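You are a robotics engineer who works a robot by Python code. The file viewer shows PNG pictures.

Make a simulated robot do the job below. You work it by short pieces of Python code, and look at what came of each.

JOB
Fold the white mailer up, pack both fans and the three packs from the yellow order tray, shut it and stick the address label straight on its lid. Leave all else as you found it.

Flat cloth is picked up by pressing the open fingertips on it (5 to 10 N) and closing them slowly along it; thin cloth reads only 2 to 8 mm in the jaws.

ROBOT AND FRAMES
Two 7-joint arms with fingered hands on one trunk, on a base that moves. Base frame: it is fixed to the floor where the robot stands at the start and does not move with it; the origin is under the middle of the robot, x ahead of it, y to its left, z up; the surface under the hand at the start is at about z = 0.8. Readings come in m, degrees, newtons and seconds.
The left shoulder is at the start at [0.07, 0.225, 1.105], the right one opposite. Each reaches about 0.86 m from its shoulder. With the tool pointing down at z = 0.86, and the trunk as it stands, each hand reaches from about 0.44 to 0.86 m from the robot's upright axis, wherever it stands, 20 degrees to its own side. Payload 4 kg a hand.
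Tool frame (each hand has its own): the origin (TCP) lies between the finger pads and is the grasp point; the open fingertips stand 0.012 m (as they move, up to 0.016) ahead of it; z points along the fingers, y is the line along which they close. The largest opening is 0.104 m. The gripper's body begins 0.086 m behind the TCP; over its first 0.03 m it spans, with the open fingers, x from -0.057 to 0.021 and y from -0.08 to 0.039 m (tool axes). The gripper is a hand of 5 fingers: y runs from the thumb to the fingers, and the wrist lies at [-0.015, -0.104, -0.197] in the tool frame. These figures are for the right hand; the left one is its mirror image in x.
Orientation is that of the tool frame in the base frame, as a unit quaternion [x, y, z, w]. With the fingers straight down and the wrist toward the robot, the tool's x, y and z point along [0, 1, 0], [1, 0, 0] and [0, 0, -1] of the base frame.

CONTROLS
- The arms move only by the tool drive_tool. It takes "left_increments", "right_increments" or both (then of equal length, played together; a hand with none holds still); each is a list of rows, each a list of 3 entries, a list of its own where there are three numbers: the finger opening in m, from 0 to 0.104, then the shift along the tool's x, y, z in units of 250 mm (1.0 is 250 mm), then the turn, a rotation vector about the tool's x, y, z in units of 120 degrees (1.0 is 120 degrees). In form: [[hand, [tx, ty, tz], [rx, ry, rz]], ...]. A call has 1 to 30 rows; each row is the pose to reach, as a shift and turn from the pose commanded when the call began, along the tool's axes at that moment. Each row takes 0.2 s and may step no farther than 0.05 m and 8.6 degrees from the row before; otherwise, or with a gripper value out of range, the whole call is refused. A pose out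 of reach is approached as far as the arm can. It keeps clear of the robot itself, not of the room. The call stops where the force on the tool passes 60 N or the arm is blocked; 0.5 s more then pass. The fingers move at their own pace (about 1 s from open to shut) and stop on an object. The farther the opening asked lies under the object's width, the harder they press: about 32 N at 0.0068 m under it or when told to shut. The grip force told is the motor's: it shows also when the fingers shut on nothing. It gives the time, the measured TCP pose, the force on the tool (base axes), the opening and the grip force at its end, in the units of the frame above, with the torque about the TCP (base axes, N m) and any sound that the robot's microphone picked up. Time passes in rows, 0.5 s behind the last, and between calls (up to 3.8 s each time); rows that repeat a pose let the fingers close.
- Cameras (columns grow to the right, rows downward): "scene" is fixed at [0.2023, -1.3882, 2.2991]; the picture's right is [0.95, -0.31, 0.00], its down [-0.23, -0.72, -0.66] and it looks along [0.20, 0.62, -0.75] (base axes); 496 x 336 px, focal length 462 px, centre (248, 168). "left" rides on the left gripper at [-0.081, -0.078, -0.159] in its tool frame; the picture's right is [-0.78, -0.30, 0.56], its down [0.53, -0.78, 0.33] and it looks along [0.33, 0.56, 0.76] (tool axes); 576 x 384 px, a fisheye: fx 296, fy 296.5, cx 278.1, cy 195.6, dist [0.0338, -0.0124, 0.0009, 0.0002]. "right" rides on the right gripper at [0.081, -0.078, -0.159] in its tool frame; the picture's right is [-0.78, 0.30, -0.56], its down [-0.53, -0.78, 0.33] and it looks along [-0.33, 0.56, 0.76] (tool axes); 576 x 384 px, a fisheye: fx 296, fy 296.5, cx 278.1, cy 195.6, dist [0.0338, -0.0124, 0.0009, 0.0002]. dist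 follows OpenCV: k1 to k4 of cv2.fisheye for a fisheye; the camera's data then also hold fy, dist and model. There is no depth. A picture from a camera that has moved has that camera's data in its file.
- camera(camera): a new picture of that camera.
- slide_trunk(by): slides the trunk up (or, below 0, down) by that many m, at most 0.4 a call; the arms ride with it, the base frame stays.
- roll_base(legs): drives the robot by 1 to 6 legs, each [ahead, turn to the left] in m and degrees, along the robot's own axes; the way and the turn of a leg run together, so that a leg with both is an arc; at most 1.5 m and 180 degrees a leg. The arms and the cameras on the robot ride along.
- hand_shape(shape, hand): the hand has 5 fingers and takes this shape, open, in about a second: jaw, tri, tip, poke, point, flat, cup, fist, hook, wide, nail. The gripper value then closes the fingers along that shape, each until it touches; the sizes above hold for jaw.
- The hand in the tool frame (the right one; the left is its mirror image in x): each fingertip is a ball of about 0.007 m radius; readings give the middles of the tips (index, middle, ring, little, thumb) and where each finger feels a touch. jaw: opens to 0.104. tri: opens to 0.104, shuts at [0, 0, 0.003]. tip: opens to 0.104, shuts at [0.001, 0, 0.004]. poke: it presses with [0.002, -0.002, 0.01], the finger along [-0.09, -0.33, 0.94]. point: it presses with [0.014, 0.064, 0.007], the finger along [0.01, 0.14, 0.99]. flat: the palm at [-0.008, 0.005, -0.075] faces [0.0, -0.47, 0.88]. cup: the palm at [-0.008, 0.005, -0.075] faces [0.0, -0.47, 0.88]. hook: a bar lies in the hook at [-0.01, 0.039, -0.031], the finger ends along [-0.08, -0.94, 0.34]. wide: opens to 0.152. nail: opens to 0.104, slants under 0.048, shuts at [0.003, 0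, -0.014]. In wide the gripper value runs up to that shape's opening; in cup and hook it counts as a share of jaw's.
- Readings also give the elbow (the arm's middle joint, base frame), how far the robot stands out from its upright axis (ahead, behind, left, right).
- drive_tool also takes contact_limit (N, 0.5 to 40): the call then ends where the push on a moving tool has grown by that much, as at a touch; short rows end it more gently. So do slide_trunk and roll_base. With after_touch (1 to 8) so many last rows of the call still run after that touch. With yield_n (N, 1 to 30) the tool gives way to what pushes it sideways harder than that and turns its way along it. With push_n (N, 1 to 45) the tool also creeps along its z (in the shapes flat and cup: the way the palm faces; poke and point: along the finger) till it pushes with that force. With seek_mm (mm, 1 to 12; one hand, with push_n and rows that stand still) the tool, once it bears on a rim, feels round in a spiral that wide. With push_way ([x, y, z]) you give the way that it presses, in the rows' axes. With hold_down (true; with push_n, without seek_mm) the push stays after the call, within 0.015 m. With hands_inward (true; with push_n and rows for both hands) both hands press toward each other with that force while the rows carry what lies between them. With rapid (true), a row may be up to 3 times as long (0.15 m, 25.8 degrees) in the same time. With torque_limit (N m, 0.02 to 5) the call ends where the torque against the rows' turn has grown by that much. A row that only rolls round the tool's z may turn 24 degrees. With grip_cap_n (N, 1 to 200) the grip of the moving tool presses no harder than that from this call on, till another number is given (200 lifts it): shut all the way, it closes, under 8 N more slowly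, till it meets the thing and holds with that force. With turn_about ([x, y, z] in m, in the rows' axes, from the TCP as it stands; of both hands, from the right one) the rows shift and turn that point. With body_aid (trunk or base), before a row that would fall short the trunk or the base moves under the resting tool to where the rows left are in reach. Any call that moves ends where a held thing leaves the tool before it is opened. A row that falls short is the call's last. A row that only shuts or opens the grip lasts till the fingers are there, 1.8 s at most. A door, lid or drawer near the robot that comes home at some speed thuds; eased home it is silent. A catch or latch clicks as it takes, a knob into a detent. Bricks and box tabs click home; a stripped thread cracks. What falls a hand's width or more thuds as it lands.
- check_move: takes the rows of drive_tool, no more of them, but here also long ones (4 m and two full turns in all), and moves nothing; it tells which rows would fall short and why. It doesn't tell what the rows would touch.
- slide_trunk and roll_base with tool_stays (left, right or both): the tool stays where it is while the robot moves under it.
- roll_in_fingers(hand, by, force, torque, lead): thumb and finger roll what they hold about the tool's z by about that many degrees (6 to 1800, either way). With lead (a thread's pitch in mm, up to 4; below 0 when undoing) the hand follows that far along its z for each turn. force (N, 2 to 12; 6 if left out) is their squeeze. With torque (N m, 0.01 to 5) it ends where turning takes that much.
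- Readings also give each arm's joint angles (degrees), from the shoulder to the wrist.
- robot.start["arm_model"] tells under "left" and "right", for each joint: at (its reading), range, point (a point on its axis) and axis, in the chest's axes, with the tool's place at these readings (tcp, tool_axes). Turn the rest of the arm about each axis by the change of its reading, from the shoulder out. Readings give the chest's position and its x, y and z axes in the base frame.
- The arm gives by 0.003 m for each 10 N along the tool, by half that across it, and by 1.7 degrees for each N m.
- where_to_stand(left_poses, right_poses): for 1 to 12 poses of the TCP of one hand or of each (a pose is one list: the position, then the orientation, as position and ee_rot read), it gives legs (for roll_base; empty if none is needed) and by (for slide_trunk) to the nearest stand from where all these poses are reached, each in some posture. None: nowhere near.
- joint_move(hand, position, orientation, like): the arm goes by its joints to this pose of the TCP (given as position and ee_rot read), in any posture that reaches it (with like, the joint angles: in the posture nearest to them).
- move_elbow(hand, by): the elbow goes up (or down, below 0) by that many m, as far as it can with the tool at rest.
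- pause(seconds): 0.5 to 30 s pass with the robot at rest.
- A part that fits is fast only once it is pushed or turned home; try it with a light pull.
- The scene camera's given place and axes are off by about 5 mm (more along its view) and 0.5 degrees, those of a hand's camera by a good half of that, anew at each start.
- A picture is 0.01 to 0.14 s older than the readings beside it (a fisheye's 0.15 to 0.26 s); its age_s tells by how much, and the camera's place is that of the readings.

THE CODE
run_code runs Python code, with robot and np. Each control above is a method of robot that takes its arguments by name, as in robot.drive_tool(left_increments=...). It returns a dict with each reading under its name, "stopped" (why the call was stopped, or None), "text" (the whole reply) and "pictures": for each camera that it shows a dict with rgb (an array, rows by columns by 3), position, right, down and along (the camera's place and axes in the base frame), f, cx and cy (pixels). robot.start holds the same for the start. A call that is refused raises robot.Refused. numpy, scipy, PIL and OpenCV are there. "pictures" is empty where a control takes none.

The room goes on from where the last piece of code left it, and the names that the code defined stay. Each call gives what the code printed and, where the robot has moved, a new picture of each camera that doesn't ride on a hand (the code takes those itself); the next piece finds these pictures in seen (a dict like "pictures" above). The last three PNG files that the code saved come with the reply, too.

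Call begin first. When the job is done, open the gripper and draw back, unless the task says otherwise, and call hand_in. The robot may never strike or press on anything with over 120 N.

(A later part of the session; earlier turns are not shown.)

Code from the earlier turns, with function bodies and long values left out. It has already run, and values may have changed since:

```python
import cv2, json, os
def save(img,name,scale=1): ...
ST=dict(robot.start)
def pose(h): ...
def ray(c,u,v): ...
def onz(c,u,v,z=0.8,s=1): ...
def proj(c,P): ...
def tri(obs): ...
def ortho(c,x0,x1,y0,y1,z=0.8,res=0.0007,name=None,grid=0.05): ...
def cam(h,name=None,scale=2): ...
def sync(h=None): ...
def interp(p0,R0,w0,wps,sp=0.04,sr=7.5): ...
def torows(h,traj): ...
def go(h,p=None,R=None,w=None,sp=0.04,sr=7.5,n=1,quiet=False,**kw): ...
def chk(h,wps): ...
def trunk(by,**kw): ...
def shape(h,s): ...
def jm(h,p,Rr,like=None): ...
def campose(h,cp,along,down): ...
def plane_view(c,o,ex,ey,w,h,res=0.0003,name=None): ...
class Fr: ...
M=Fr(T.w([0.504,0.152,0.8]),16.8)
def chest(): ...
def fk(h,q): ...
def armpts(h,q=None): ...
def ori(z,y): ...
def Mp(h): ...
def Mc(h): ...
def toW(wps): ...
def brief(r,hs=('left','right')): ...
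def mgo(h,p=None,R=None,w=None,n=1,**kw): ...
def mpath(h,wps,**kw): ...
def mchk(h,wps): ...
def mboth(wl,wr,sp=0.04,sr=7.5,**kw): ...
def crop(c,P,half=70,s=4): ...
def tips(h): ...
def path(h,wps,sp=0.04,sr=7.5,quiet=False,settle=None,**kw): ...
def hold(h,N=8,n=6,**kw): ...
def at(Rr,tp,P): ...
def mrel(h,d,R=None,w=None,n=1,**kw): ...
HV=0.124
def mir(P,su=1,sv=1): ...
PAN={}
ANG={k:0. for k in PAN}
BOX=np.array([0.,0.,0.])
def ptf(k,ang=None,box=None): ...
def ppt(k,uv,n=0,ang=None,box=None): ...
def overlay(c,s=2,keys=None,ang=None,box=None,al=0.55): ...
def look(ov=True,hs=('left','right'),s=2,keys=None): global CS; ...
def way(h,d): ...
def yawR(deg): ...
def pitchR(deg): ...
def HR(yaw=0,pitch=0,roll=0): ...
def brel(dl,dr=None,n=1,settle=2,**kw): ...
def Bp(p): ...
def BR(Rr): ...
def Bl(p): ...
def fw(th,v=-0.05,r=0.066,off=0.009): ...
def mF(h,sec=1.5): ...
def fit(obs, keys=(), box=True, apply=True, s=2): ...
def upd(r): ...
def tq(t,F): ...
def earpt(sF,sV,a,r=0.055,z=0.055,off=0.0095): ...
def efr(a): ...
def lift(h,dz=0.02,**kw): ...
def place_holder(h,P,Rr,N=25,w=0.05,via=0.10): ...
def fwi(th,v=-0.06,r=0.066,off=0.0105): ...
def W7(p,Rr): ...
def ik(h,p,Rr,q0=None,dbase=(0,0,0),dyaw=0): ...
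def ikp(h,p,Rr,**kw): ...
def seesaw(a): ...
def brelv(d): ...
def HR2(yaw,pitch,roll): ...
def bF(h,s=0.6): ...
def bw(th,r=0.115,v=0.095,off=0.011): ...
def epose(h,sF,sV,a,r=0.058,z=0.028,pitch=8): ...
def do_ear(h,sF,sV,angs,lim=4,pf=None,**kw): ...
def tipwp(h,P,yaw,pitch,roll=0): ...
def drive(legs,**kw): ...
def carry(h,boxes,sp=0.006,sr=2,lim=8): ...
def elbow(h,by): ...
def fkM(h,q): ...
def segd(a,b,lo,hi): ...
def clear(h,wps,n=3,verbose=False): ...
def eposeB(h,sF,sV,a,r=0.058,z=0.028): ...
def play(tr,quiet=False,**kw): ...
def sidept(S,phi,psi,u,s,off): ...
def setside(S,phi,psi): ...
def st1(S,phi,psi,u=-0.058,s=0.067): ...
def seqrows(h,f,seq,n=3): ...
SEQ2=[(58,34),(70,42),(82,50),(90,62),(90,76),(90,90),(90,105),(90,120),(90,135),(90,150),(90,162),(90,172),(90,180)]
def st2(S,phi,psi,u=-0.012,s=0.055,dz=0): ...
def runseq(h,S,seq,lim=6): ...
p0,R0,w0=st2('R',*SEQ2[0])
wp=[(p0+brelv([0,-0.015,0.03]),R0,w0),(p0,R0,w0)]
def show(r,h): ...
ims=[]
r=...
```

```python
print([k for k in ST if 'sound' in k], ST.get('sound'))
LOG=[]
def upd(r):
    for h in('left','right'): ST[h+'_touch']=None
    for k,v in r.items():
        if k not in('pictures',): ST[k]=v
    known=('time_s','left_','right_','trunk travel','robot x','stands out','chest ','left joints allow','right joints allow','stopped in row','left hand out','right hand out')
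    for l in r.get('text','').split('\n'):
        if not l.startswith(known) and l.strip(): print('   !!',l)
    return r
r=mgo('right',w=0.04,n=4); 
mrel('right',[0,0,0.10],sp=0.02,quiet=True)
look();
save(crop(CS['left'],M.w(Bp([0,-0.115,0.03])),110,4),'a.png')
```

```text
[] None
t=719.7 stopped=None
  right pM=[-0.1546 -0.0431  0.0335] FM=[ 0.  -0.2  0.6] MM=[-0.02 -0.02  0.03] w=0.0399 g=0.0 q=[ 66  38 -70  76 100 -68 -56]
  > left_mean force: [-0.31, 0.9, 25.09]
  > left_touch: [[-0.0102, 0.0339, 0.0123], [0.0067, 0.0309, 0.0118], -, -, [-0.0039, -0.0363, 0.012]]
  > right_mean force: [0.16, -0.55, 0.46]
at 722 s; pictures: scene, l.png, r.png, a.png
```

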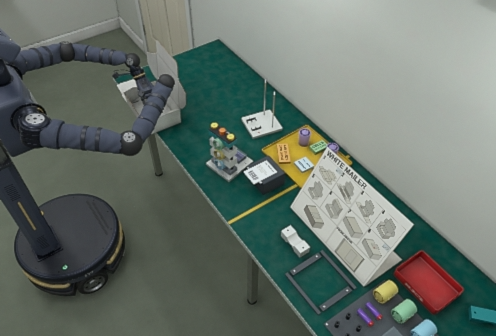

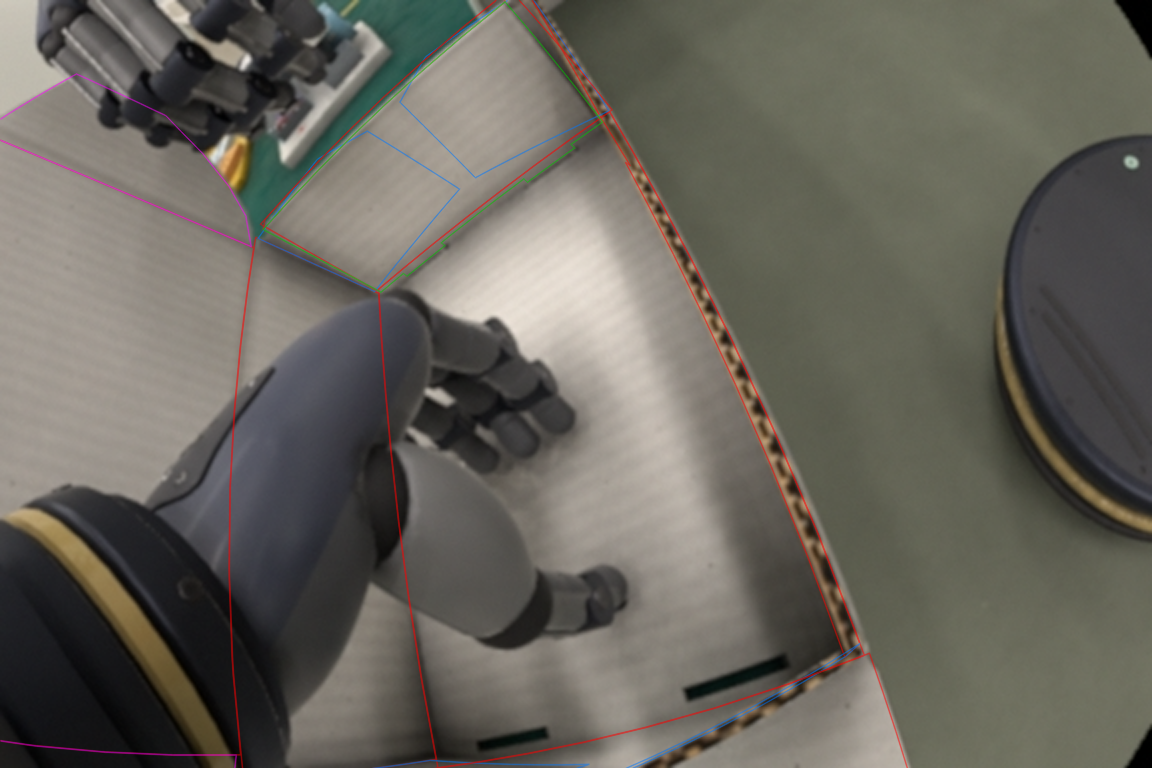

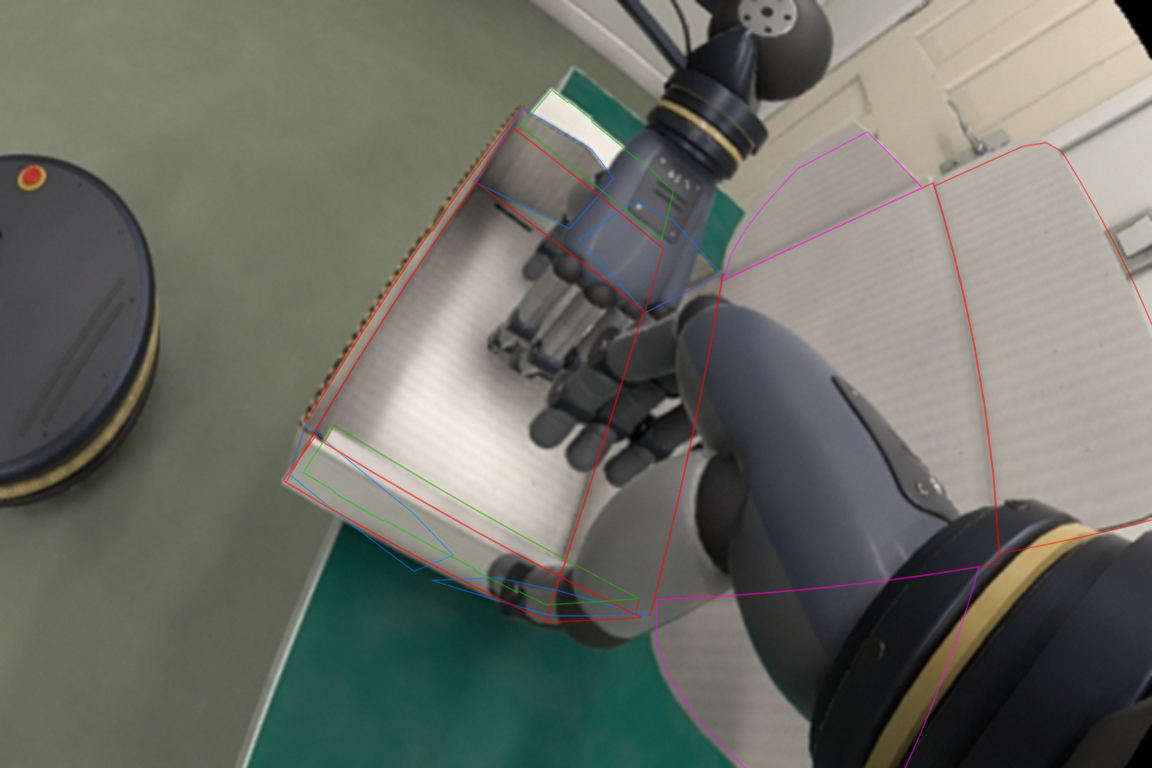

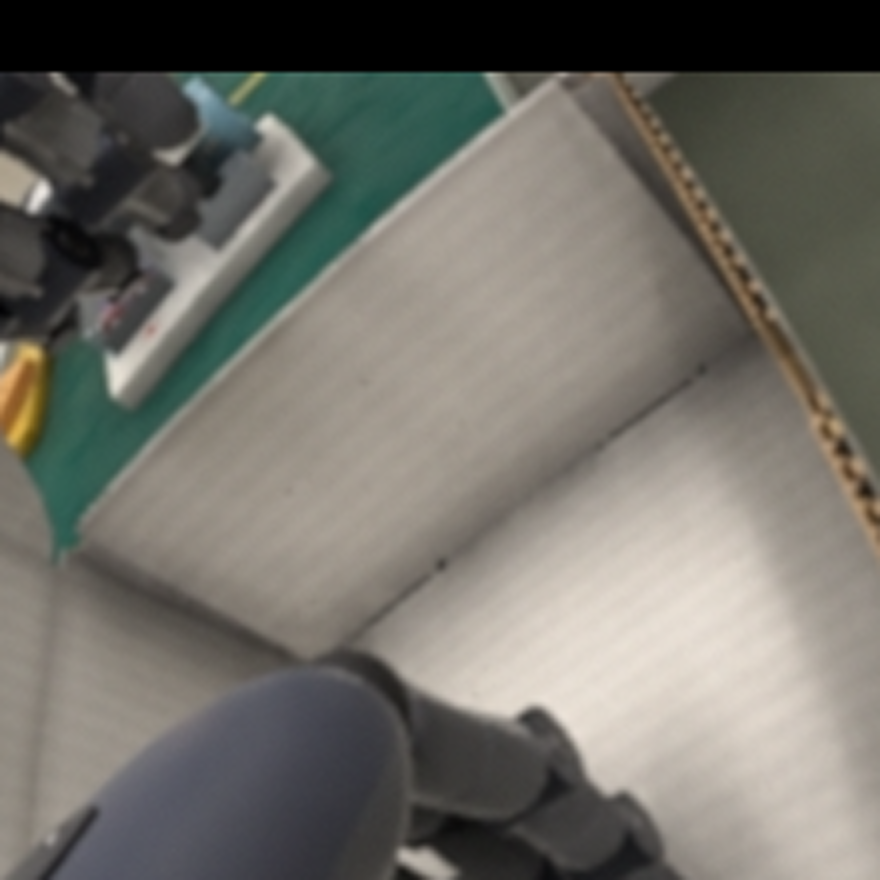

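```python
print([k for k in ST.keys()])
ANG['eFR']=90;ANG['eBR']=90;ANG['F']=84.5;ANG['B']=86; setside('R',89,180)
lift('left',0.14)
mgo('left',Bp([-0.06,0.25,0.16]),BR(HR(-75,10)),quiet=True)
Rg=BR(HR(90,0)); Pg=Bp([-0.012,-0.1215,0.05])
mpath('right',[(Pg+[0,0,0.07],Rg,0.04),(Pg,Rg,0.04,4)],quiet=True)
mgo('right',w=0.0,n=5,grip_cap_n=20)
carry('right',[(-0.146,0.08,5)])
look();
```

```text
['stopped', 'text', 'time_s', 'left_position', 'left_ee_rot', 'left_force', 'left_moment', 'left_width', 'left_finger_force', 'left_shape', 'left_fingertips', 'left_joint angles', 'left_elbow', 'right_position', 'right_ee_rot', 'right_force', 'right_moment', 'right_width', 'right_finger_force', 'right_shape', 'right_fingertips', 'right_joint angles', 'right_elbow', 'trunk travel left (down, up)', 'robot x, y, heading', 'stands out', 'chest position', 'chest axes', 'pictures', 'arm_model', "right joints allow a turn about the tool's z of", "left joints allow a turn about the tool's z of", 'left_mean force', 'right_mean force', 'left_touch', 'stopped in row 7 (left hand)', 'left_still pressing with', 'right_touch', 'stopped in row 10 (right hand)', 'stopped in row 5 (right hand)', 'stopped in row 4 (right hand)', 'stopped in row 3 (left hand)', 'stopped in row 10 (left hand)', 'stopped in row 6 (left hand)', 'left hand out of reach, approached as far as the arm can', 'right_still pressing with', 'stopped in row 21 (left hand)', 'stopped in row 5 (left hand)', 'right hand out of reach, approached as far as the arm can', 'stopped in row 7 (right hand)']
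  dev left [-0.0001  0.0033 -0.0159] 0.5 deg
t=730.6 stopped=None
  right pM=[-0.1557 -0.041   0.0526] FM=[ 0.1  0.1 -0.8] MM=[ 0.01  0.01 -0.11] w=0.0029 g=20.0 q=[ 66  38 -69  79 100 -69 -54]
  > left_mean force: [0.24, 0.23, 0.08]
  > right_mean force: [-0.12, 0.19, 0.18]
  > right_touch: [[0.0123, 0.0021, 0.0043], [-0.0098, 0.0001, 0.0031], -, [-0.0408, -0.0016, -0.0128], [0.0035, -0.0081, 0.0033]]
right every row is in reach
t=732.6 stopped=None
  right pM=[-0.1455 -0.042   0.0531] FM=[-0.7 -0.5  1. ] MM=[-0.01  0.   -0.07] w=0.0013 g=20.7 q=[ 68  34 -68  70 103 -76 -65]
  > right_touch: [[0.0096, 0.0017, 0.0039], [-0.0113, -0.0007, 0.0027], [-0.0259, -0.0019, -0.0006], -, [0.0007, -0.0082, 0.0032]]
at 733 s; pictures: scene, l.png, r.png
```

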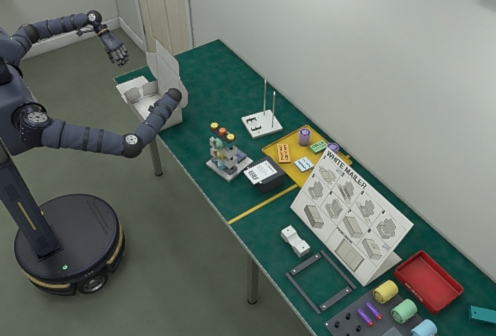

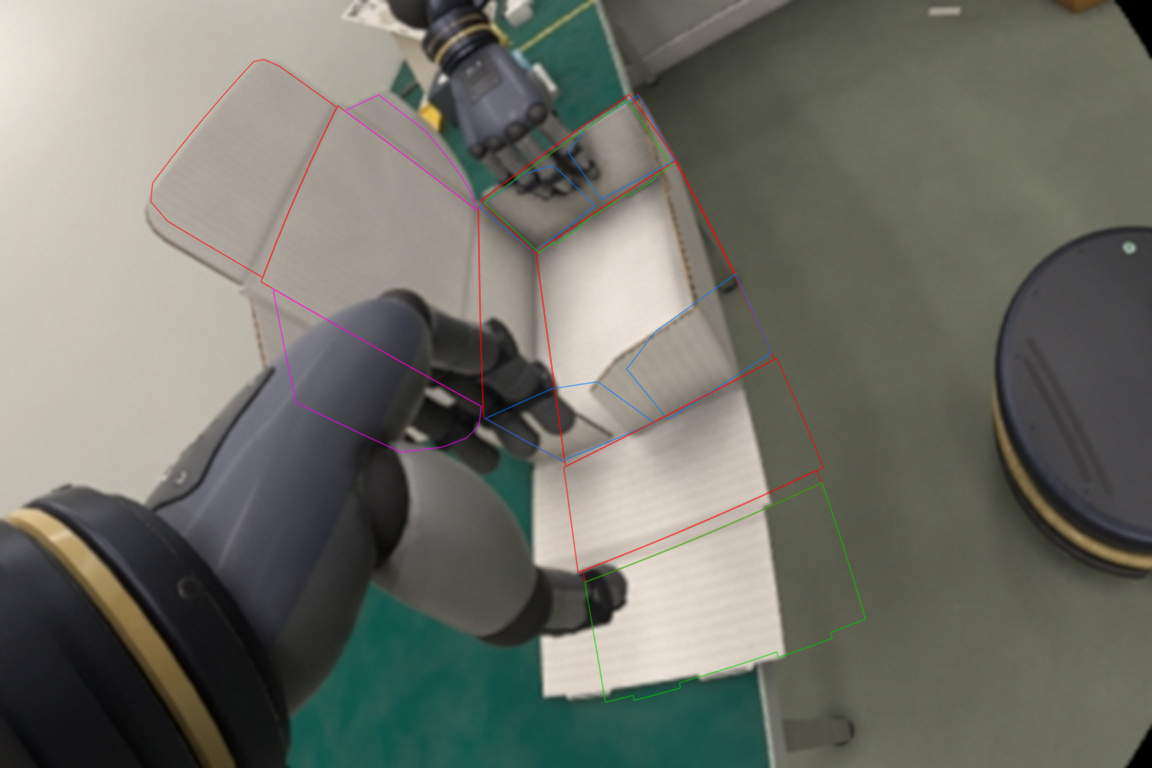

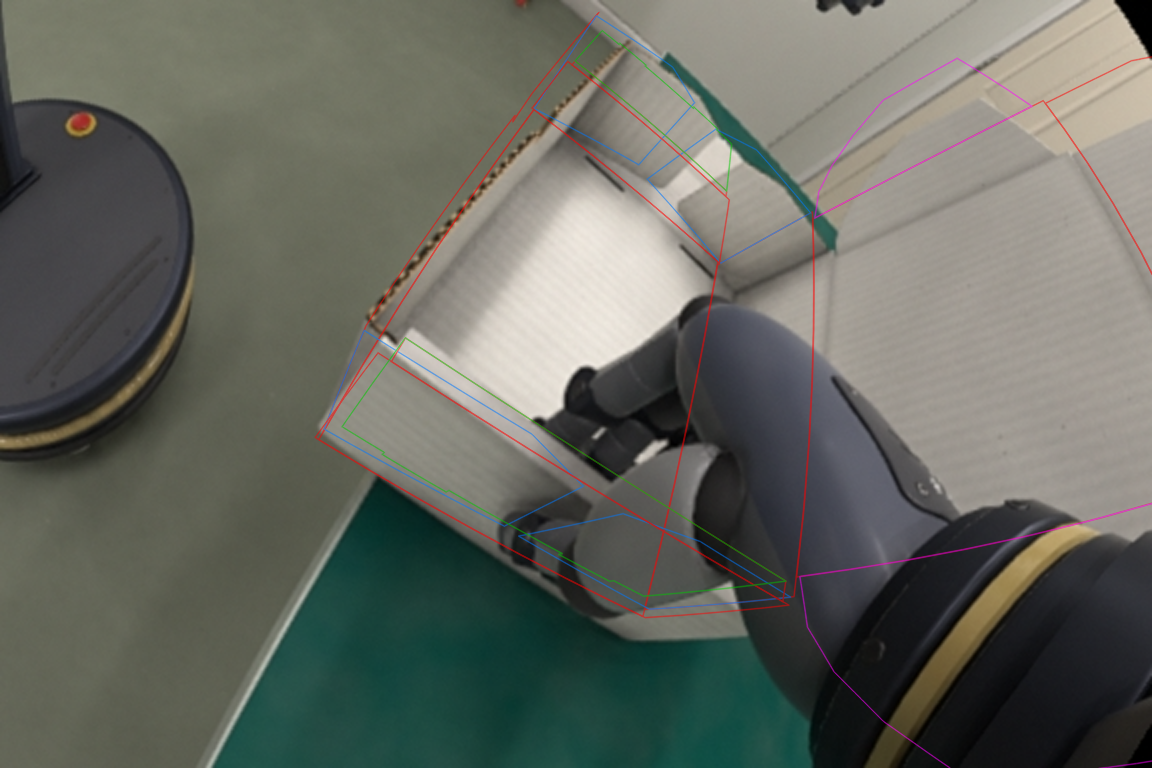

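```python
mgo('right',w=0.04,n=4,quiet=True)
BOX[:]=[-0.135,0.079,-1.5]
Rg=BR(HR(90,0)); Pg=Bp([-0.012,-0.1215,0.022])
mgo('right',Pg,Rg,0.04,sp=0.008,contact_limit=4,quiet=True)
for cap in (15,25,35):
    r=mgo('right',w=0.0,n=5,grip_cap_n=cap,quiet=True); print(cap,r['right_width'],r['right_finger_force'],r['right_touch'],r['right_fingertips'])
look();
```

```text
15 0.0036 15.2 [[0.0051, 0.0011, 0.0045], [-0.0106, -0.0004, 0.0043], [-0.0277, -0.0002, 0.0002], [-0.042, -0.0002, -0.0118], [-0.0003, -0.0075, 0.0038]] [[0.0053, 0.0064, 0.0034], [-0.011, 0.0064, 0.0046], [-0.0269, 0.0055, 0.0005], [-0.0425, 0.0034, -0.0116], [0.0, -0.0128, 0.0026]]
25 0.0 24.8 [[0.0099, 0.0009, 0.0043], [-0.0106, -0.0006, 0.0041], [-0.0264, -0.0012, 0.0001], [-0.0404, -0.0022, -0.0114], [0.0019, -0.0088, 0.0029]] [[0.01, 0.0048, 0.0035], [-0.0125, 0.0039, 0.0041], [-0.0271, 0.004, -0.0004], [-0.0408, 0.0033, -0.0123], [0.0024, -0.0136, 0.0025]]
35 0.0 32.1 [[0.0062, 0.0016, 0.0046], [-0.0147, 0.0002, 0.0034], [-0.0264, 0.0002, -0.0001], [-0.04, -0.0026, -0.013], [-0.0014, -0.0078, 0.0023]] [[0.0061, 0.0052, 0.0039], [-0.0134, 0.0037, 0.0031], [-0.0271, 0.004, -0.0004], [-0.0415, 0.0038, -0.0134], [-0.0009, -0.0127, 0.0023]]
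at 744 s; pictures: scene, l.png, r.png
```

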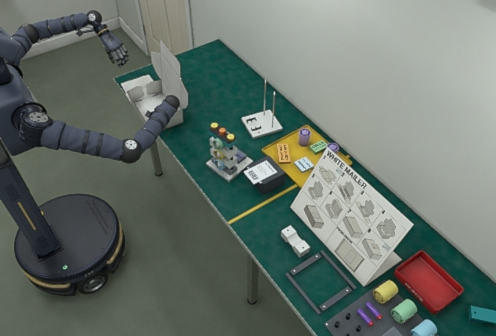

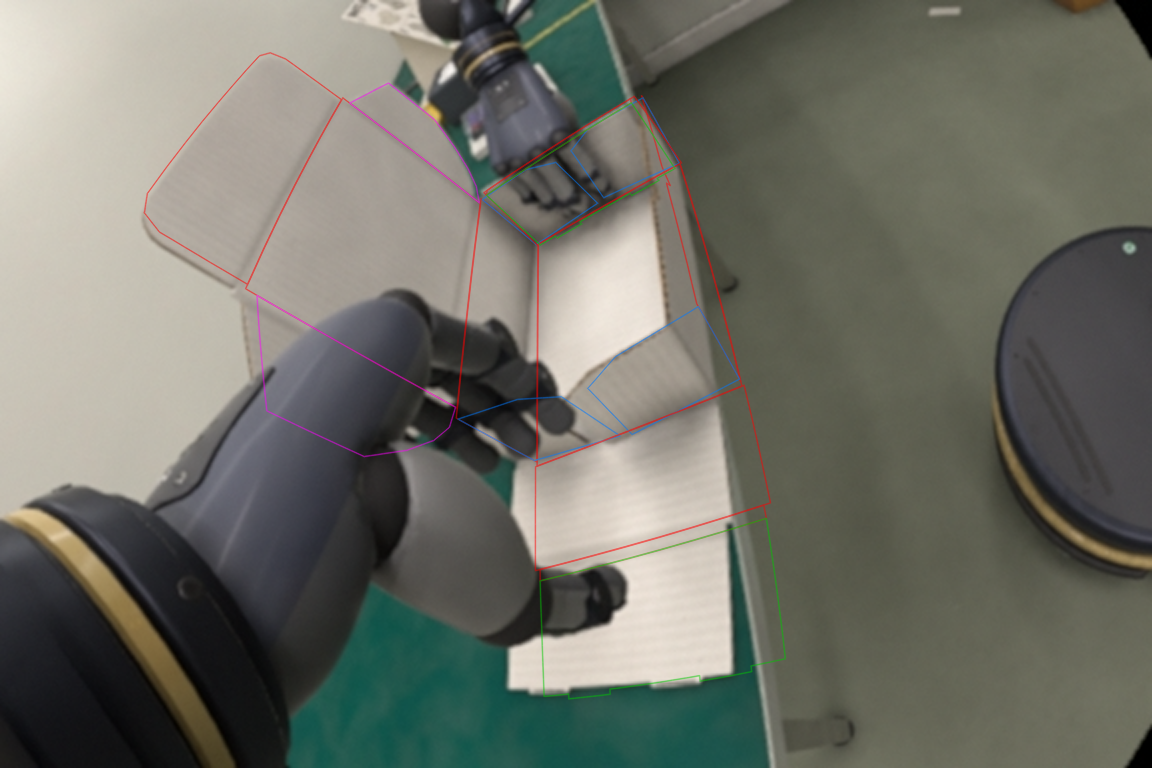

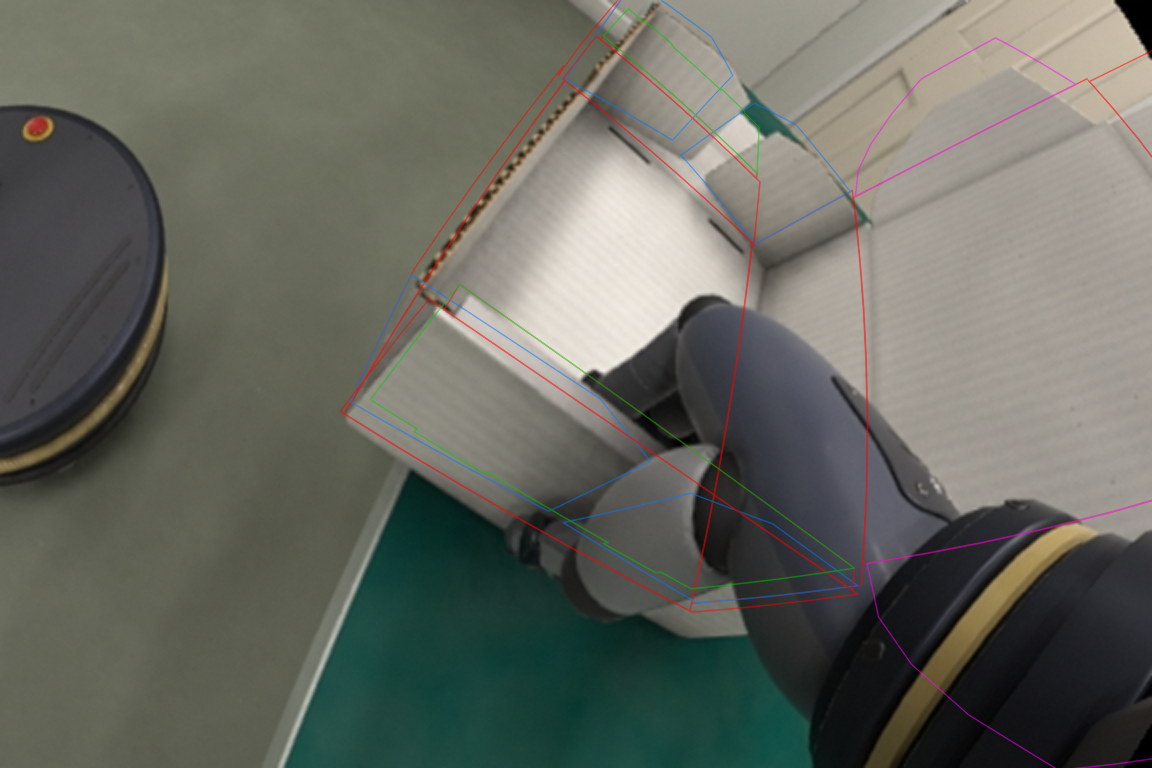

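```python
print(PAN)
look()
cS=cam('scene'); save(cv2.resize(cS['rgb'],None,fx=2,fy=2,interpolation=cv2.INTER_CUBIC),'s.png')
```

```text
{'base': (None, None, None, [(-0.0805, -0.124), (0.0805, -0.124), (0.0805, 0.124), (-0.0805, 0.124)]), 'F': ('base', (-0.0805, 0), (0, 1), [(-0.0805, -0.1205), (-0.1605, -0.1205), (-0.1605, -0.01), (-0.1505, 0), (-0.1605, 0.01), (-0.1605, 0.1205), (-0.0805, 0.1205)]), 'B': ('base', (0.0805, 0), (0, -1), [(0.0805, -0.1205), (0.1595, -0.1205), (0.1595, 0.1205), (0.0805, 0.1205)]), 'lid': ('B', (0.1595, 0), (0, -1), [(0.1595, -0.1125), (0.3165, -0.1125), (0.3165, 0.1125), (0.1595, 0.1125)]), 'tuck': ('lid', (0.3165, 0), (0, -1), [(0.3165, -0.109), (0.3745, -0.109), (0.3875, -0.103), (0.3925, -0.09), (0.3925, 0.09), (0.3875, 0.103), (0.3745, 0.109), (0.3165, 0.109)]), 'eFL': ('F', (0, 0.1205), (1, 0), array([[-0.0835,  0.1205],
       [-0.0835,  0.1975],
       [-0.143 ,  0.1975],
       [-0.155 ,  0.173 ],
       [-0.158 ,  0.1205]])), 'eBL': ('B', (0, 0.1205), (1, 0), array([[0.0835, 0.1205],
       [0.0835, 0.1975],
       [0.143 , 0.1975],
       [0.155 , 0.173 ],
       [0.158 , 0.1205]])), 'oL': ('base', (0, 0.124), (1, 0), array([[-0.082,  0.124],
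       [-0.082,  0.204],
       [ 0.082,  0.204],
       [ 0.082,  0.124]])), 'rL': ('oL', (0, 0.204), (1, 0), array([[-0.078,  0.204],
       [-0.078,  0.212],
       [ 0.078,  0.212],
       [ 0.078,  0.204]])), 'iL': ('rL', (0, 0.212), (1, 0), array([[-0.078 ,  0.212 ],
       [-0.0755,  0.289 ],
       [-0.057 ,  0.289 ],
       [-0.057 ,  0.292 ],
       [-0.028 ,  0.292 ],
       [-0.028 ,  0.289 ],
       [ 0.028 ,  0.289 ],
       [ 0.028 ,  0.292 ],
       [ 0.057 ,  0.292 ],
       [ 0.057 ,  0.289 ],
       [ 0.0755,  0.289 ],
       [ 0.078 ,  0.212 ]])), 'fL': ('lid', (0, 0.1125), (1, 0), array([[0.161 , 0.1125],
       [0.167 , 0.133 ],
       [0.18  , 0.15  ],
       [0.2   , 0.167 ],
       [0.228 , 0.1845],
       [0.286 , 0.1845],
       [0.309 , 0.1125]])), 'eFR': ('F', (0, -0.1205), (-1, 0), array([[-0.0835, -0.1205],
       [-0.0835, -0.1975],
       [-0.143 , -0.1975],
       [-0.155 , -0.173 ],
       [-0.158 , -0.1205]])), 'eBR': ('B', (0, -0.1205), (-1, 0), array([[ 0.0835, -0.1205],
       [ 0.0835, -0.1975],
       [ 0.143 , -0.1975],
       [ 0.155 , -0.173 ],
       [ 0.158 , -0.1205]])), 'oR': ('base', (0, -0.124), (-1, 0), array([[-0.082, -0.124],
       [-0.082, -0.204],
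       [ 0.082, -0.204],
       [ 0.082, -0.124]])), 'rR': ('oR', (0, -0.204), (-1, 0), array([[-0.078, -0.204],
       [-0.078, -0.212],
       [ 0.078, -0.212],
       [ 0.078, -0.204]])), 'iR': ('rR', (0, -0.212), (-1, 0), array([[-0.078 , -0.212 ],
       [-0.0755, -0.289 ],
       [-0.057 , -0.289 ],
       [-0.057 , -0.292 ],
       [-0.028 , -0.292 ],
       [-0.028 , -0.289 ],
       [ 0.028 , -0.289 ],
       [ 0.028 , -0.292 ],
       [ 0.057 , -0.292 ],
       [ 0.057 , -0.289 ],
       [ 0.0755, -0.289 ],
       [ 0.078 , -0.212 ]])), 'fR': ('lid', (0, -0.1125), (-1, 0), array([[ 0.161 , -0.1125],
       [ 0.167 , -0.133 ],
       [ 0.18  , -0.15  ],
       [ 0.2   , -0.167 ],
       [ 0.228 , -0.1845],
       [ 0.286 , -0.1845],
       [ 0.309 , -0.1125]]))}
at 744 s; pictures: l.png, r.png, s.png
```

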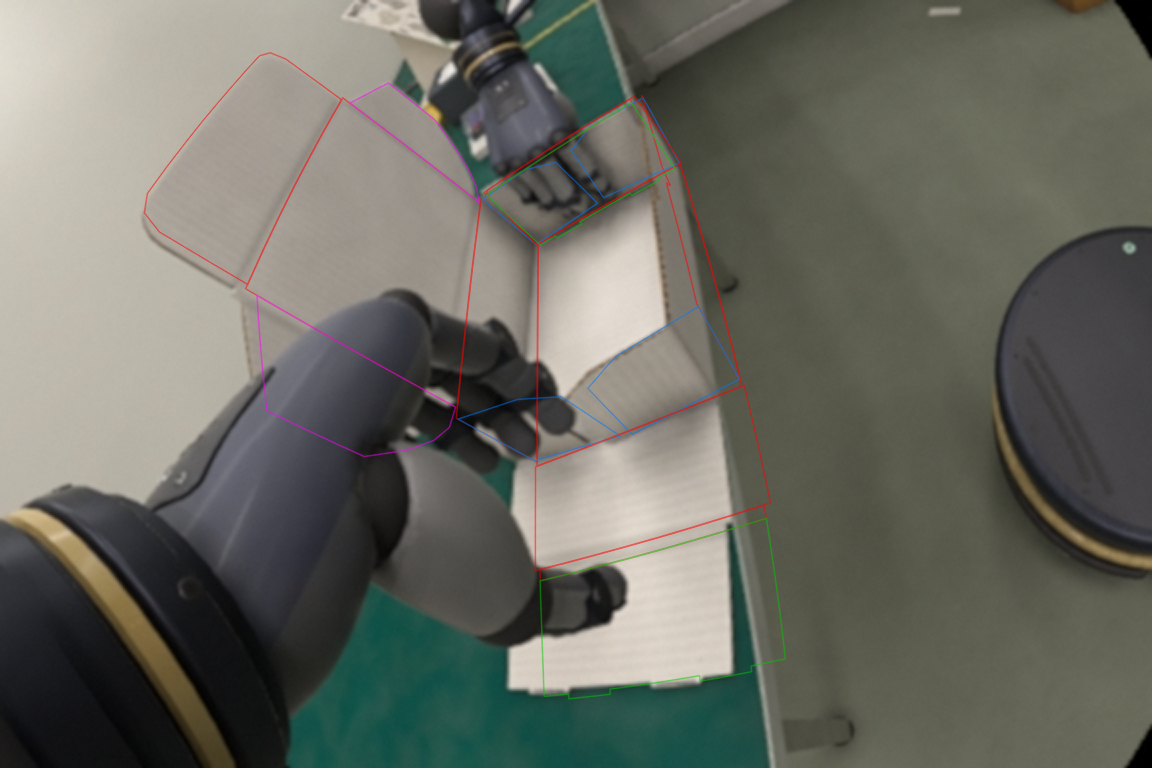

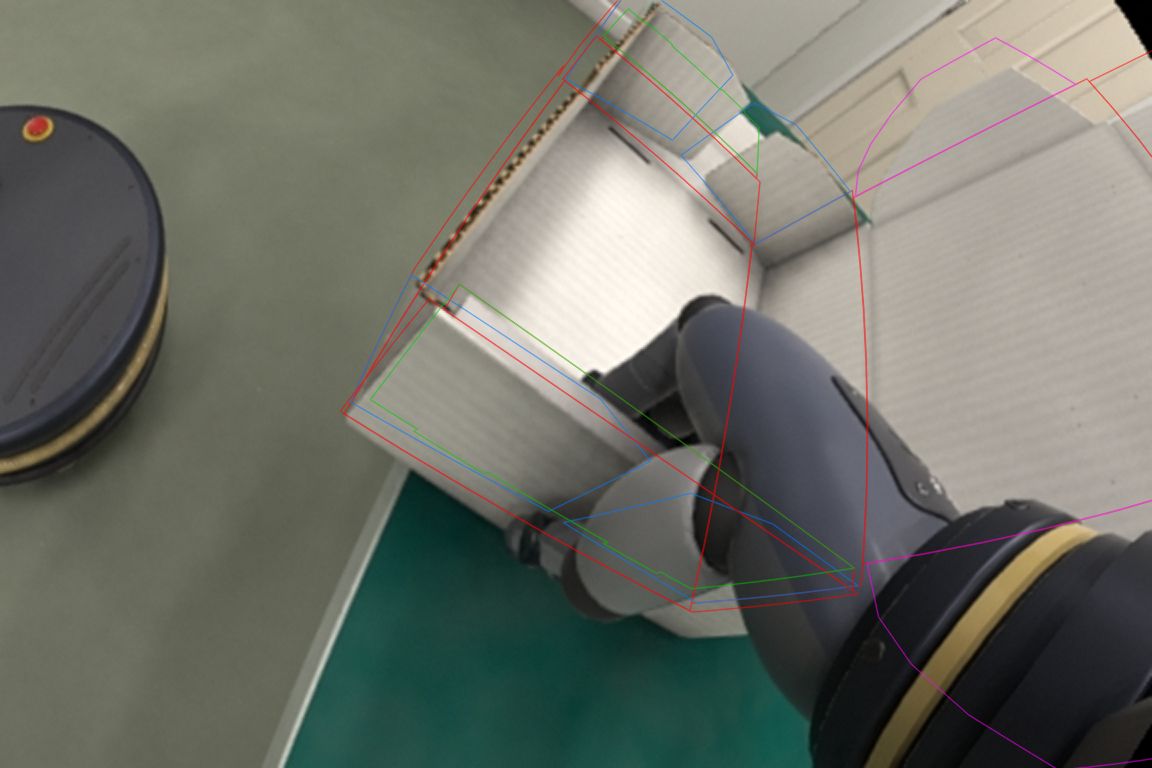

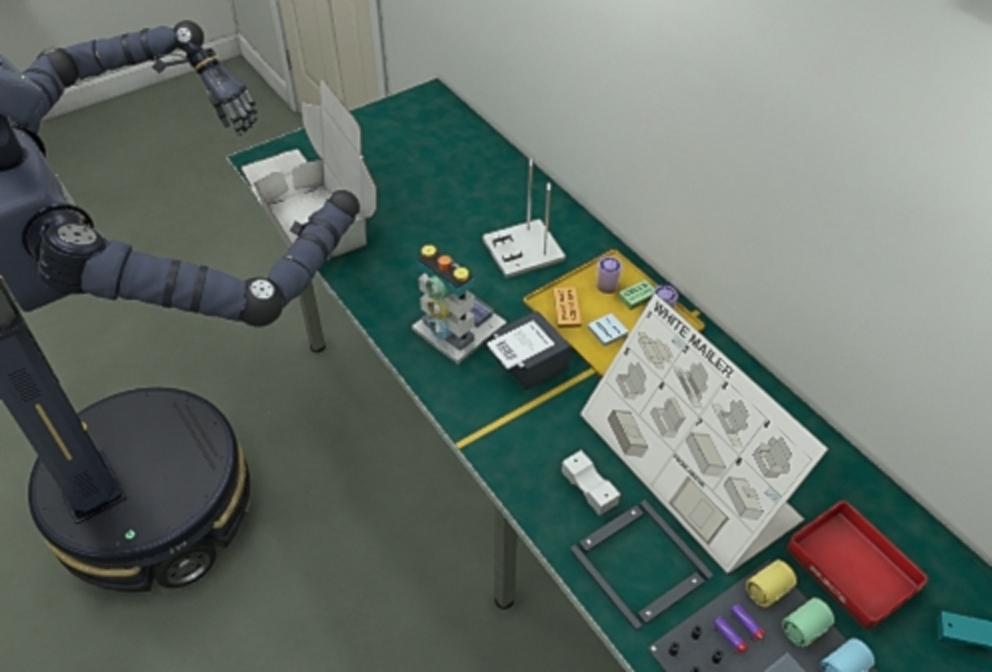

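```python
cl,cr=CS['left'],CS['right']
fit([(cl,'iL',(0.0755,0.289),(508,688)),(cl,'iL',(-0.0755,0.289),(733,671)),(cl,'base',(0.0805,-0.114),(541,243)),(cr,'base',(-0.0805,-0.124),(345,415)),(cr,'base',(0.0805,0.124),(765,268))])
print(Bl(Mp('right')[0]),Bl(Mp('left')[0]))
print(Bp([-0.0755,0.289,0]),Bp([-0.0805,-0.124,0]),Bp([-0.0805,0.124,0]))
print([Bl(t) for t in tips('right')])
save(overlay(cl),'l.png')
```

```text
box [-0.1265  0.0742 -5.3204] {} res [ 2. -5.  0. -3. -4.  1.  2. -3.  2. -1.]
[-0.0126 -0.1182  0.024 ] [-0.0813  0.2497  0.1589]
[-0.1749  0.3689  0.    ] [-0.2182 -0.0418  0.    ] [-0.1952  0.2051  0.    ]
[array([-0.0191, -0.1135,  0.0202]), array([ 0.0005, -0.1136,  0.0207]), array([ 0.0141, -0.1124,  0.0241]), array([ 0.0287, -0.1116,  0.0369]), array([-0.0109, -0.1309,  0.0217])]
at 744 s; pictures: l.png
```

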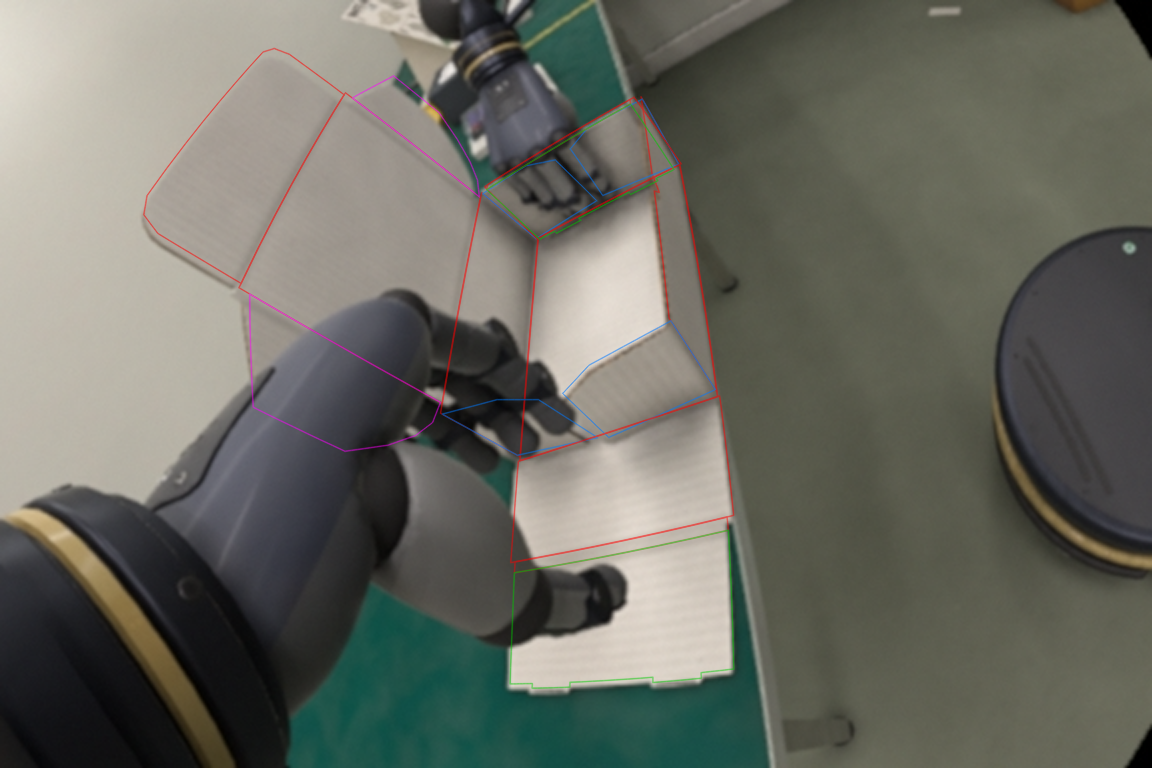

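```python
p,Rr=Mc('right'); wps=[(p+[0.002,0,0.001],yawR(12)*Rr,None,8)]
if mchk('right',wps):
    mpath('right',wps,sp=0.006,sr=2,contact_limit=8)
    robot.pause(seconds=0.5)
BOX[:]=[-0.142,0.075,2]
look(hs=('left',))
```

```text
right every row is in reach
t=745.5 stopped=None
  right pM=[-0.1468 -0.0422  0.0253] FM=[ 0.5 -0.3  0.2] MM=[ 0.06  0.03 -0.14] w=0.0007 g=31.9 q=[ 66  32 -67  66 103 -78 -73]
  > right_touch: [[0.0066, 0.0045, 0.0039], [-0.0097, -0.0009, 0.0026], [-0.0245, -0.0053, -0.0016], -, [0.0007, -0.008, 0.0022]]
at 746 s; pictures: scene, l.png
```

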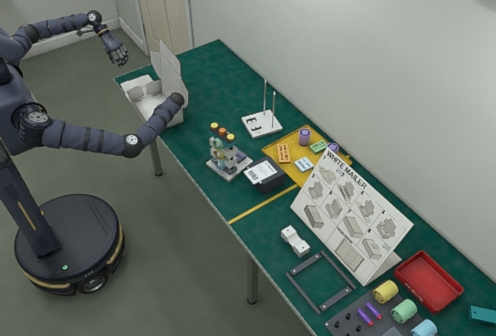

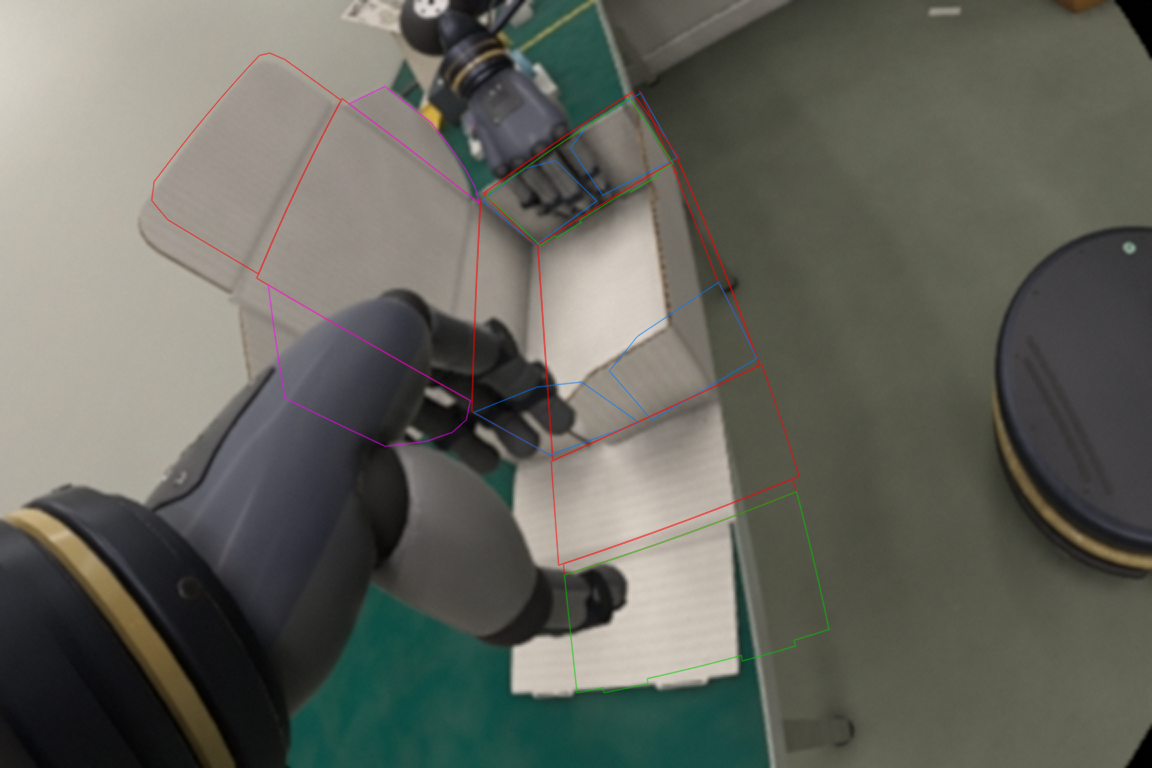

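```python
BOX[:]=[-0.125,0.074,-4.8]
p,Rr=Mc('right'); mgo('right',p+[-0.002,0,-0.001],yawR(-7)*Rr,n=4,quiet=True)
Rl=BR(HR(-75,0))
wps=[(Bp([-0.035,0.12,0.17]),Rl,0.015),(Bp([-0.035,0.045,0.14]),Rl,0.015),(Bp([-0.035,0.045,0.035]),Rl,0.015)]
if mchk('left',wps):
    mpath('left',wps[:2],quiet=True)
    mpath('left',wps[2:],sp=0.01,contact_limit=4)
look()
```

```text
left every row is in reach
t=754.2 stopped=None
  left pM=[-0.1575  0.1218  0.0343] FM=[ 0.4 -0.3  0. ] MM=[ 0.02  0.   -0.02] w=0.0152 g=0.0 q=[ 71  26 -80  78  95 -57 -37]
  > right_touch: [[0.0077, 0.0037, 0.0048], [-0.011, 0.0, 0.0024], [-0.0262, -0.0028, -0.0001], -, [-0.0016, -0.0081, 0.0023]]
at 754 s; pictures: scene, l.png, r.png
```

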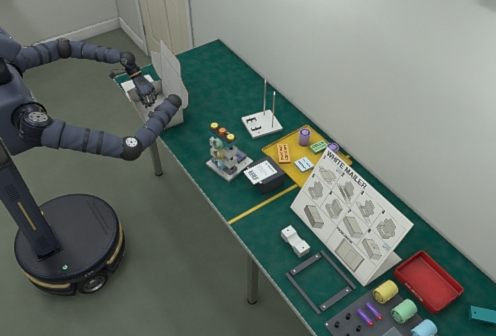

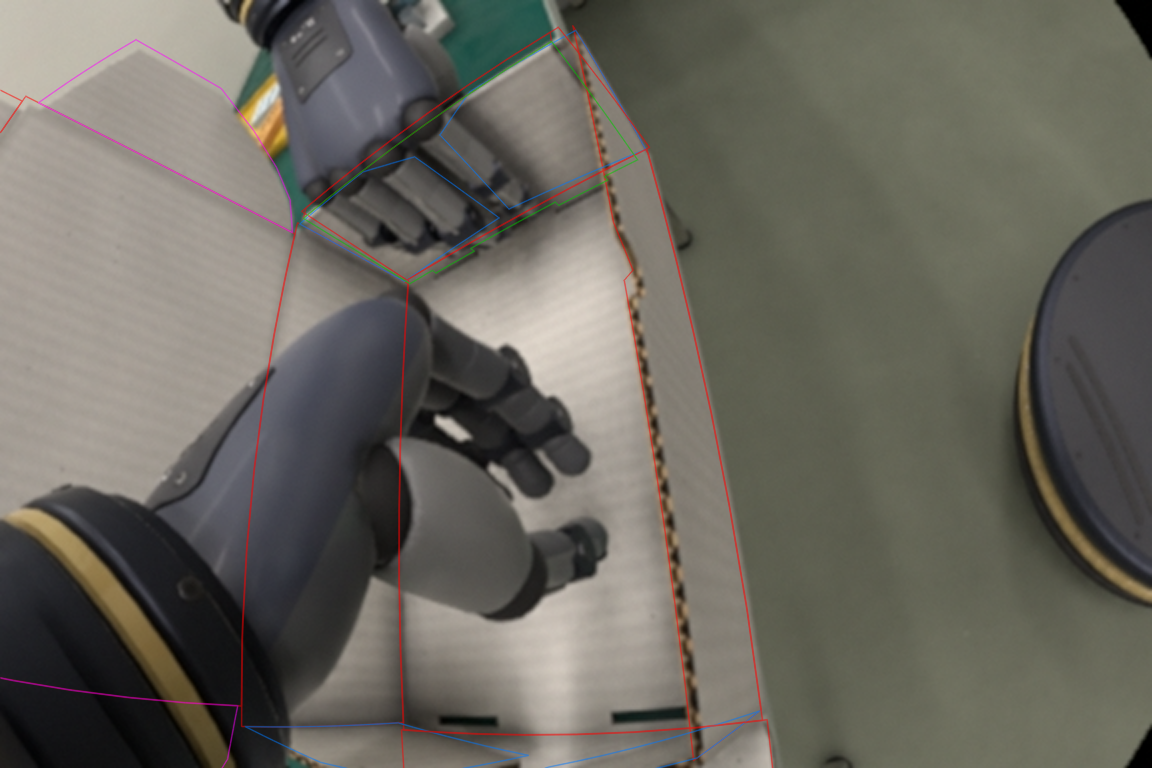

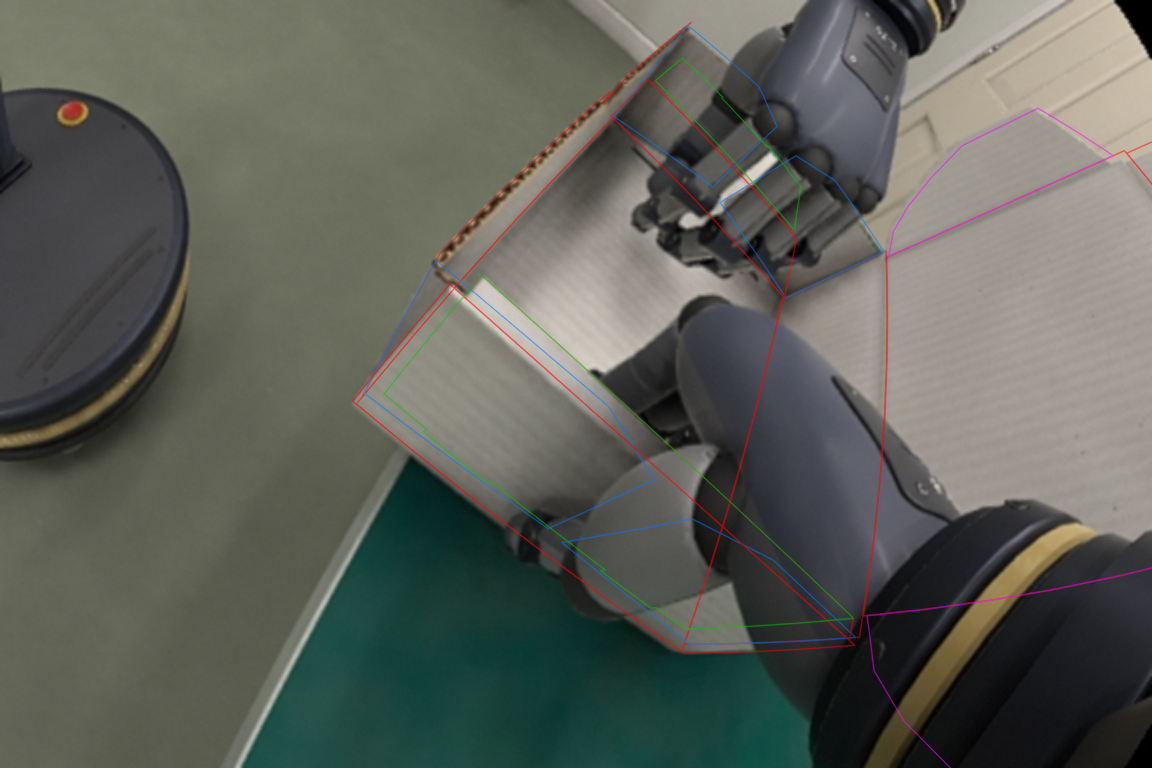

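```python
wps=[(Bp([-0.055,0.05,0.02]),Rl,0.015),(Bp([-0.085,0.05,0.02]),Rl,0.015)]
if mchk('left',wps):
    mpath('left',wps[:1],sp=0.01,contact_limit=4,quiet=True)
    mpath('left',wps[1:],sp=0.003,contact_limit=5)
print(bF('left'),bF('right'))
look()
```

```text
left every row is in reach
t=758.2 stopped=None
  left pM=[-0.2062  0.1307  0.0206] FM=[ 3.2 -1.   0.8] MM=[ 0.07  0.18 -0.05] w=0.0135 g=0.1 q=[ 68  32 -81  90  90 -54 -30]
  > left_touch: [-, -, -, -, [-0.0155, -0.0302, -0.0603]]
  > right_touch: [[0.0069, 0.0024, 0.0042], [-0.0112, -0.0004, 0.0028], [-0.0267, -0.0015, 0.0009], -, [-0.0009, -0.0073, 0.0022]]
[ 2.7 -0.9  1.3] [-2.   3.   1.6]
at 759 s; pictures: scene, l.png, r.png
```

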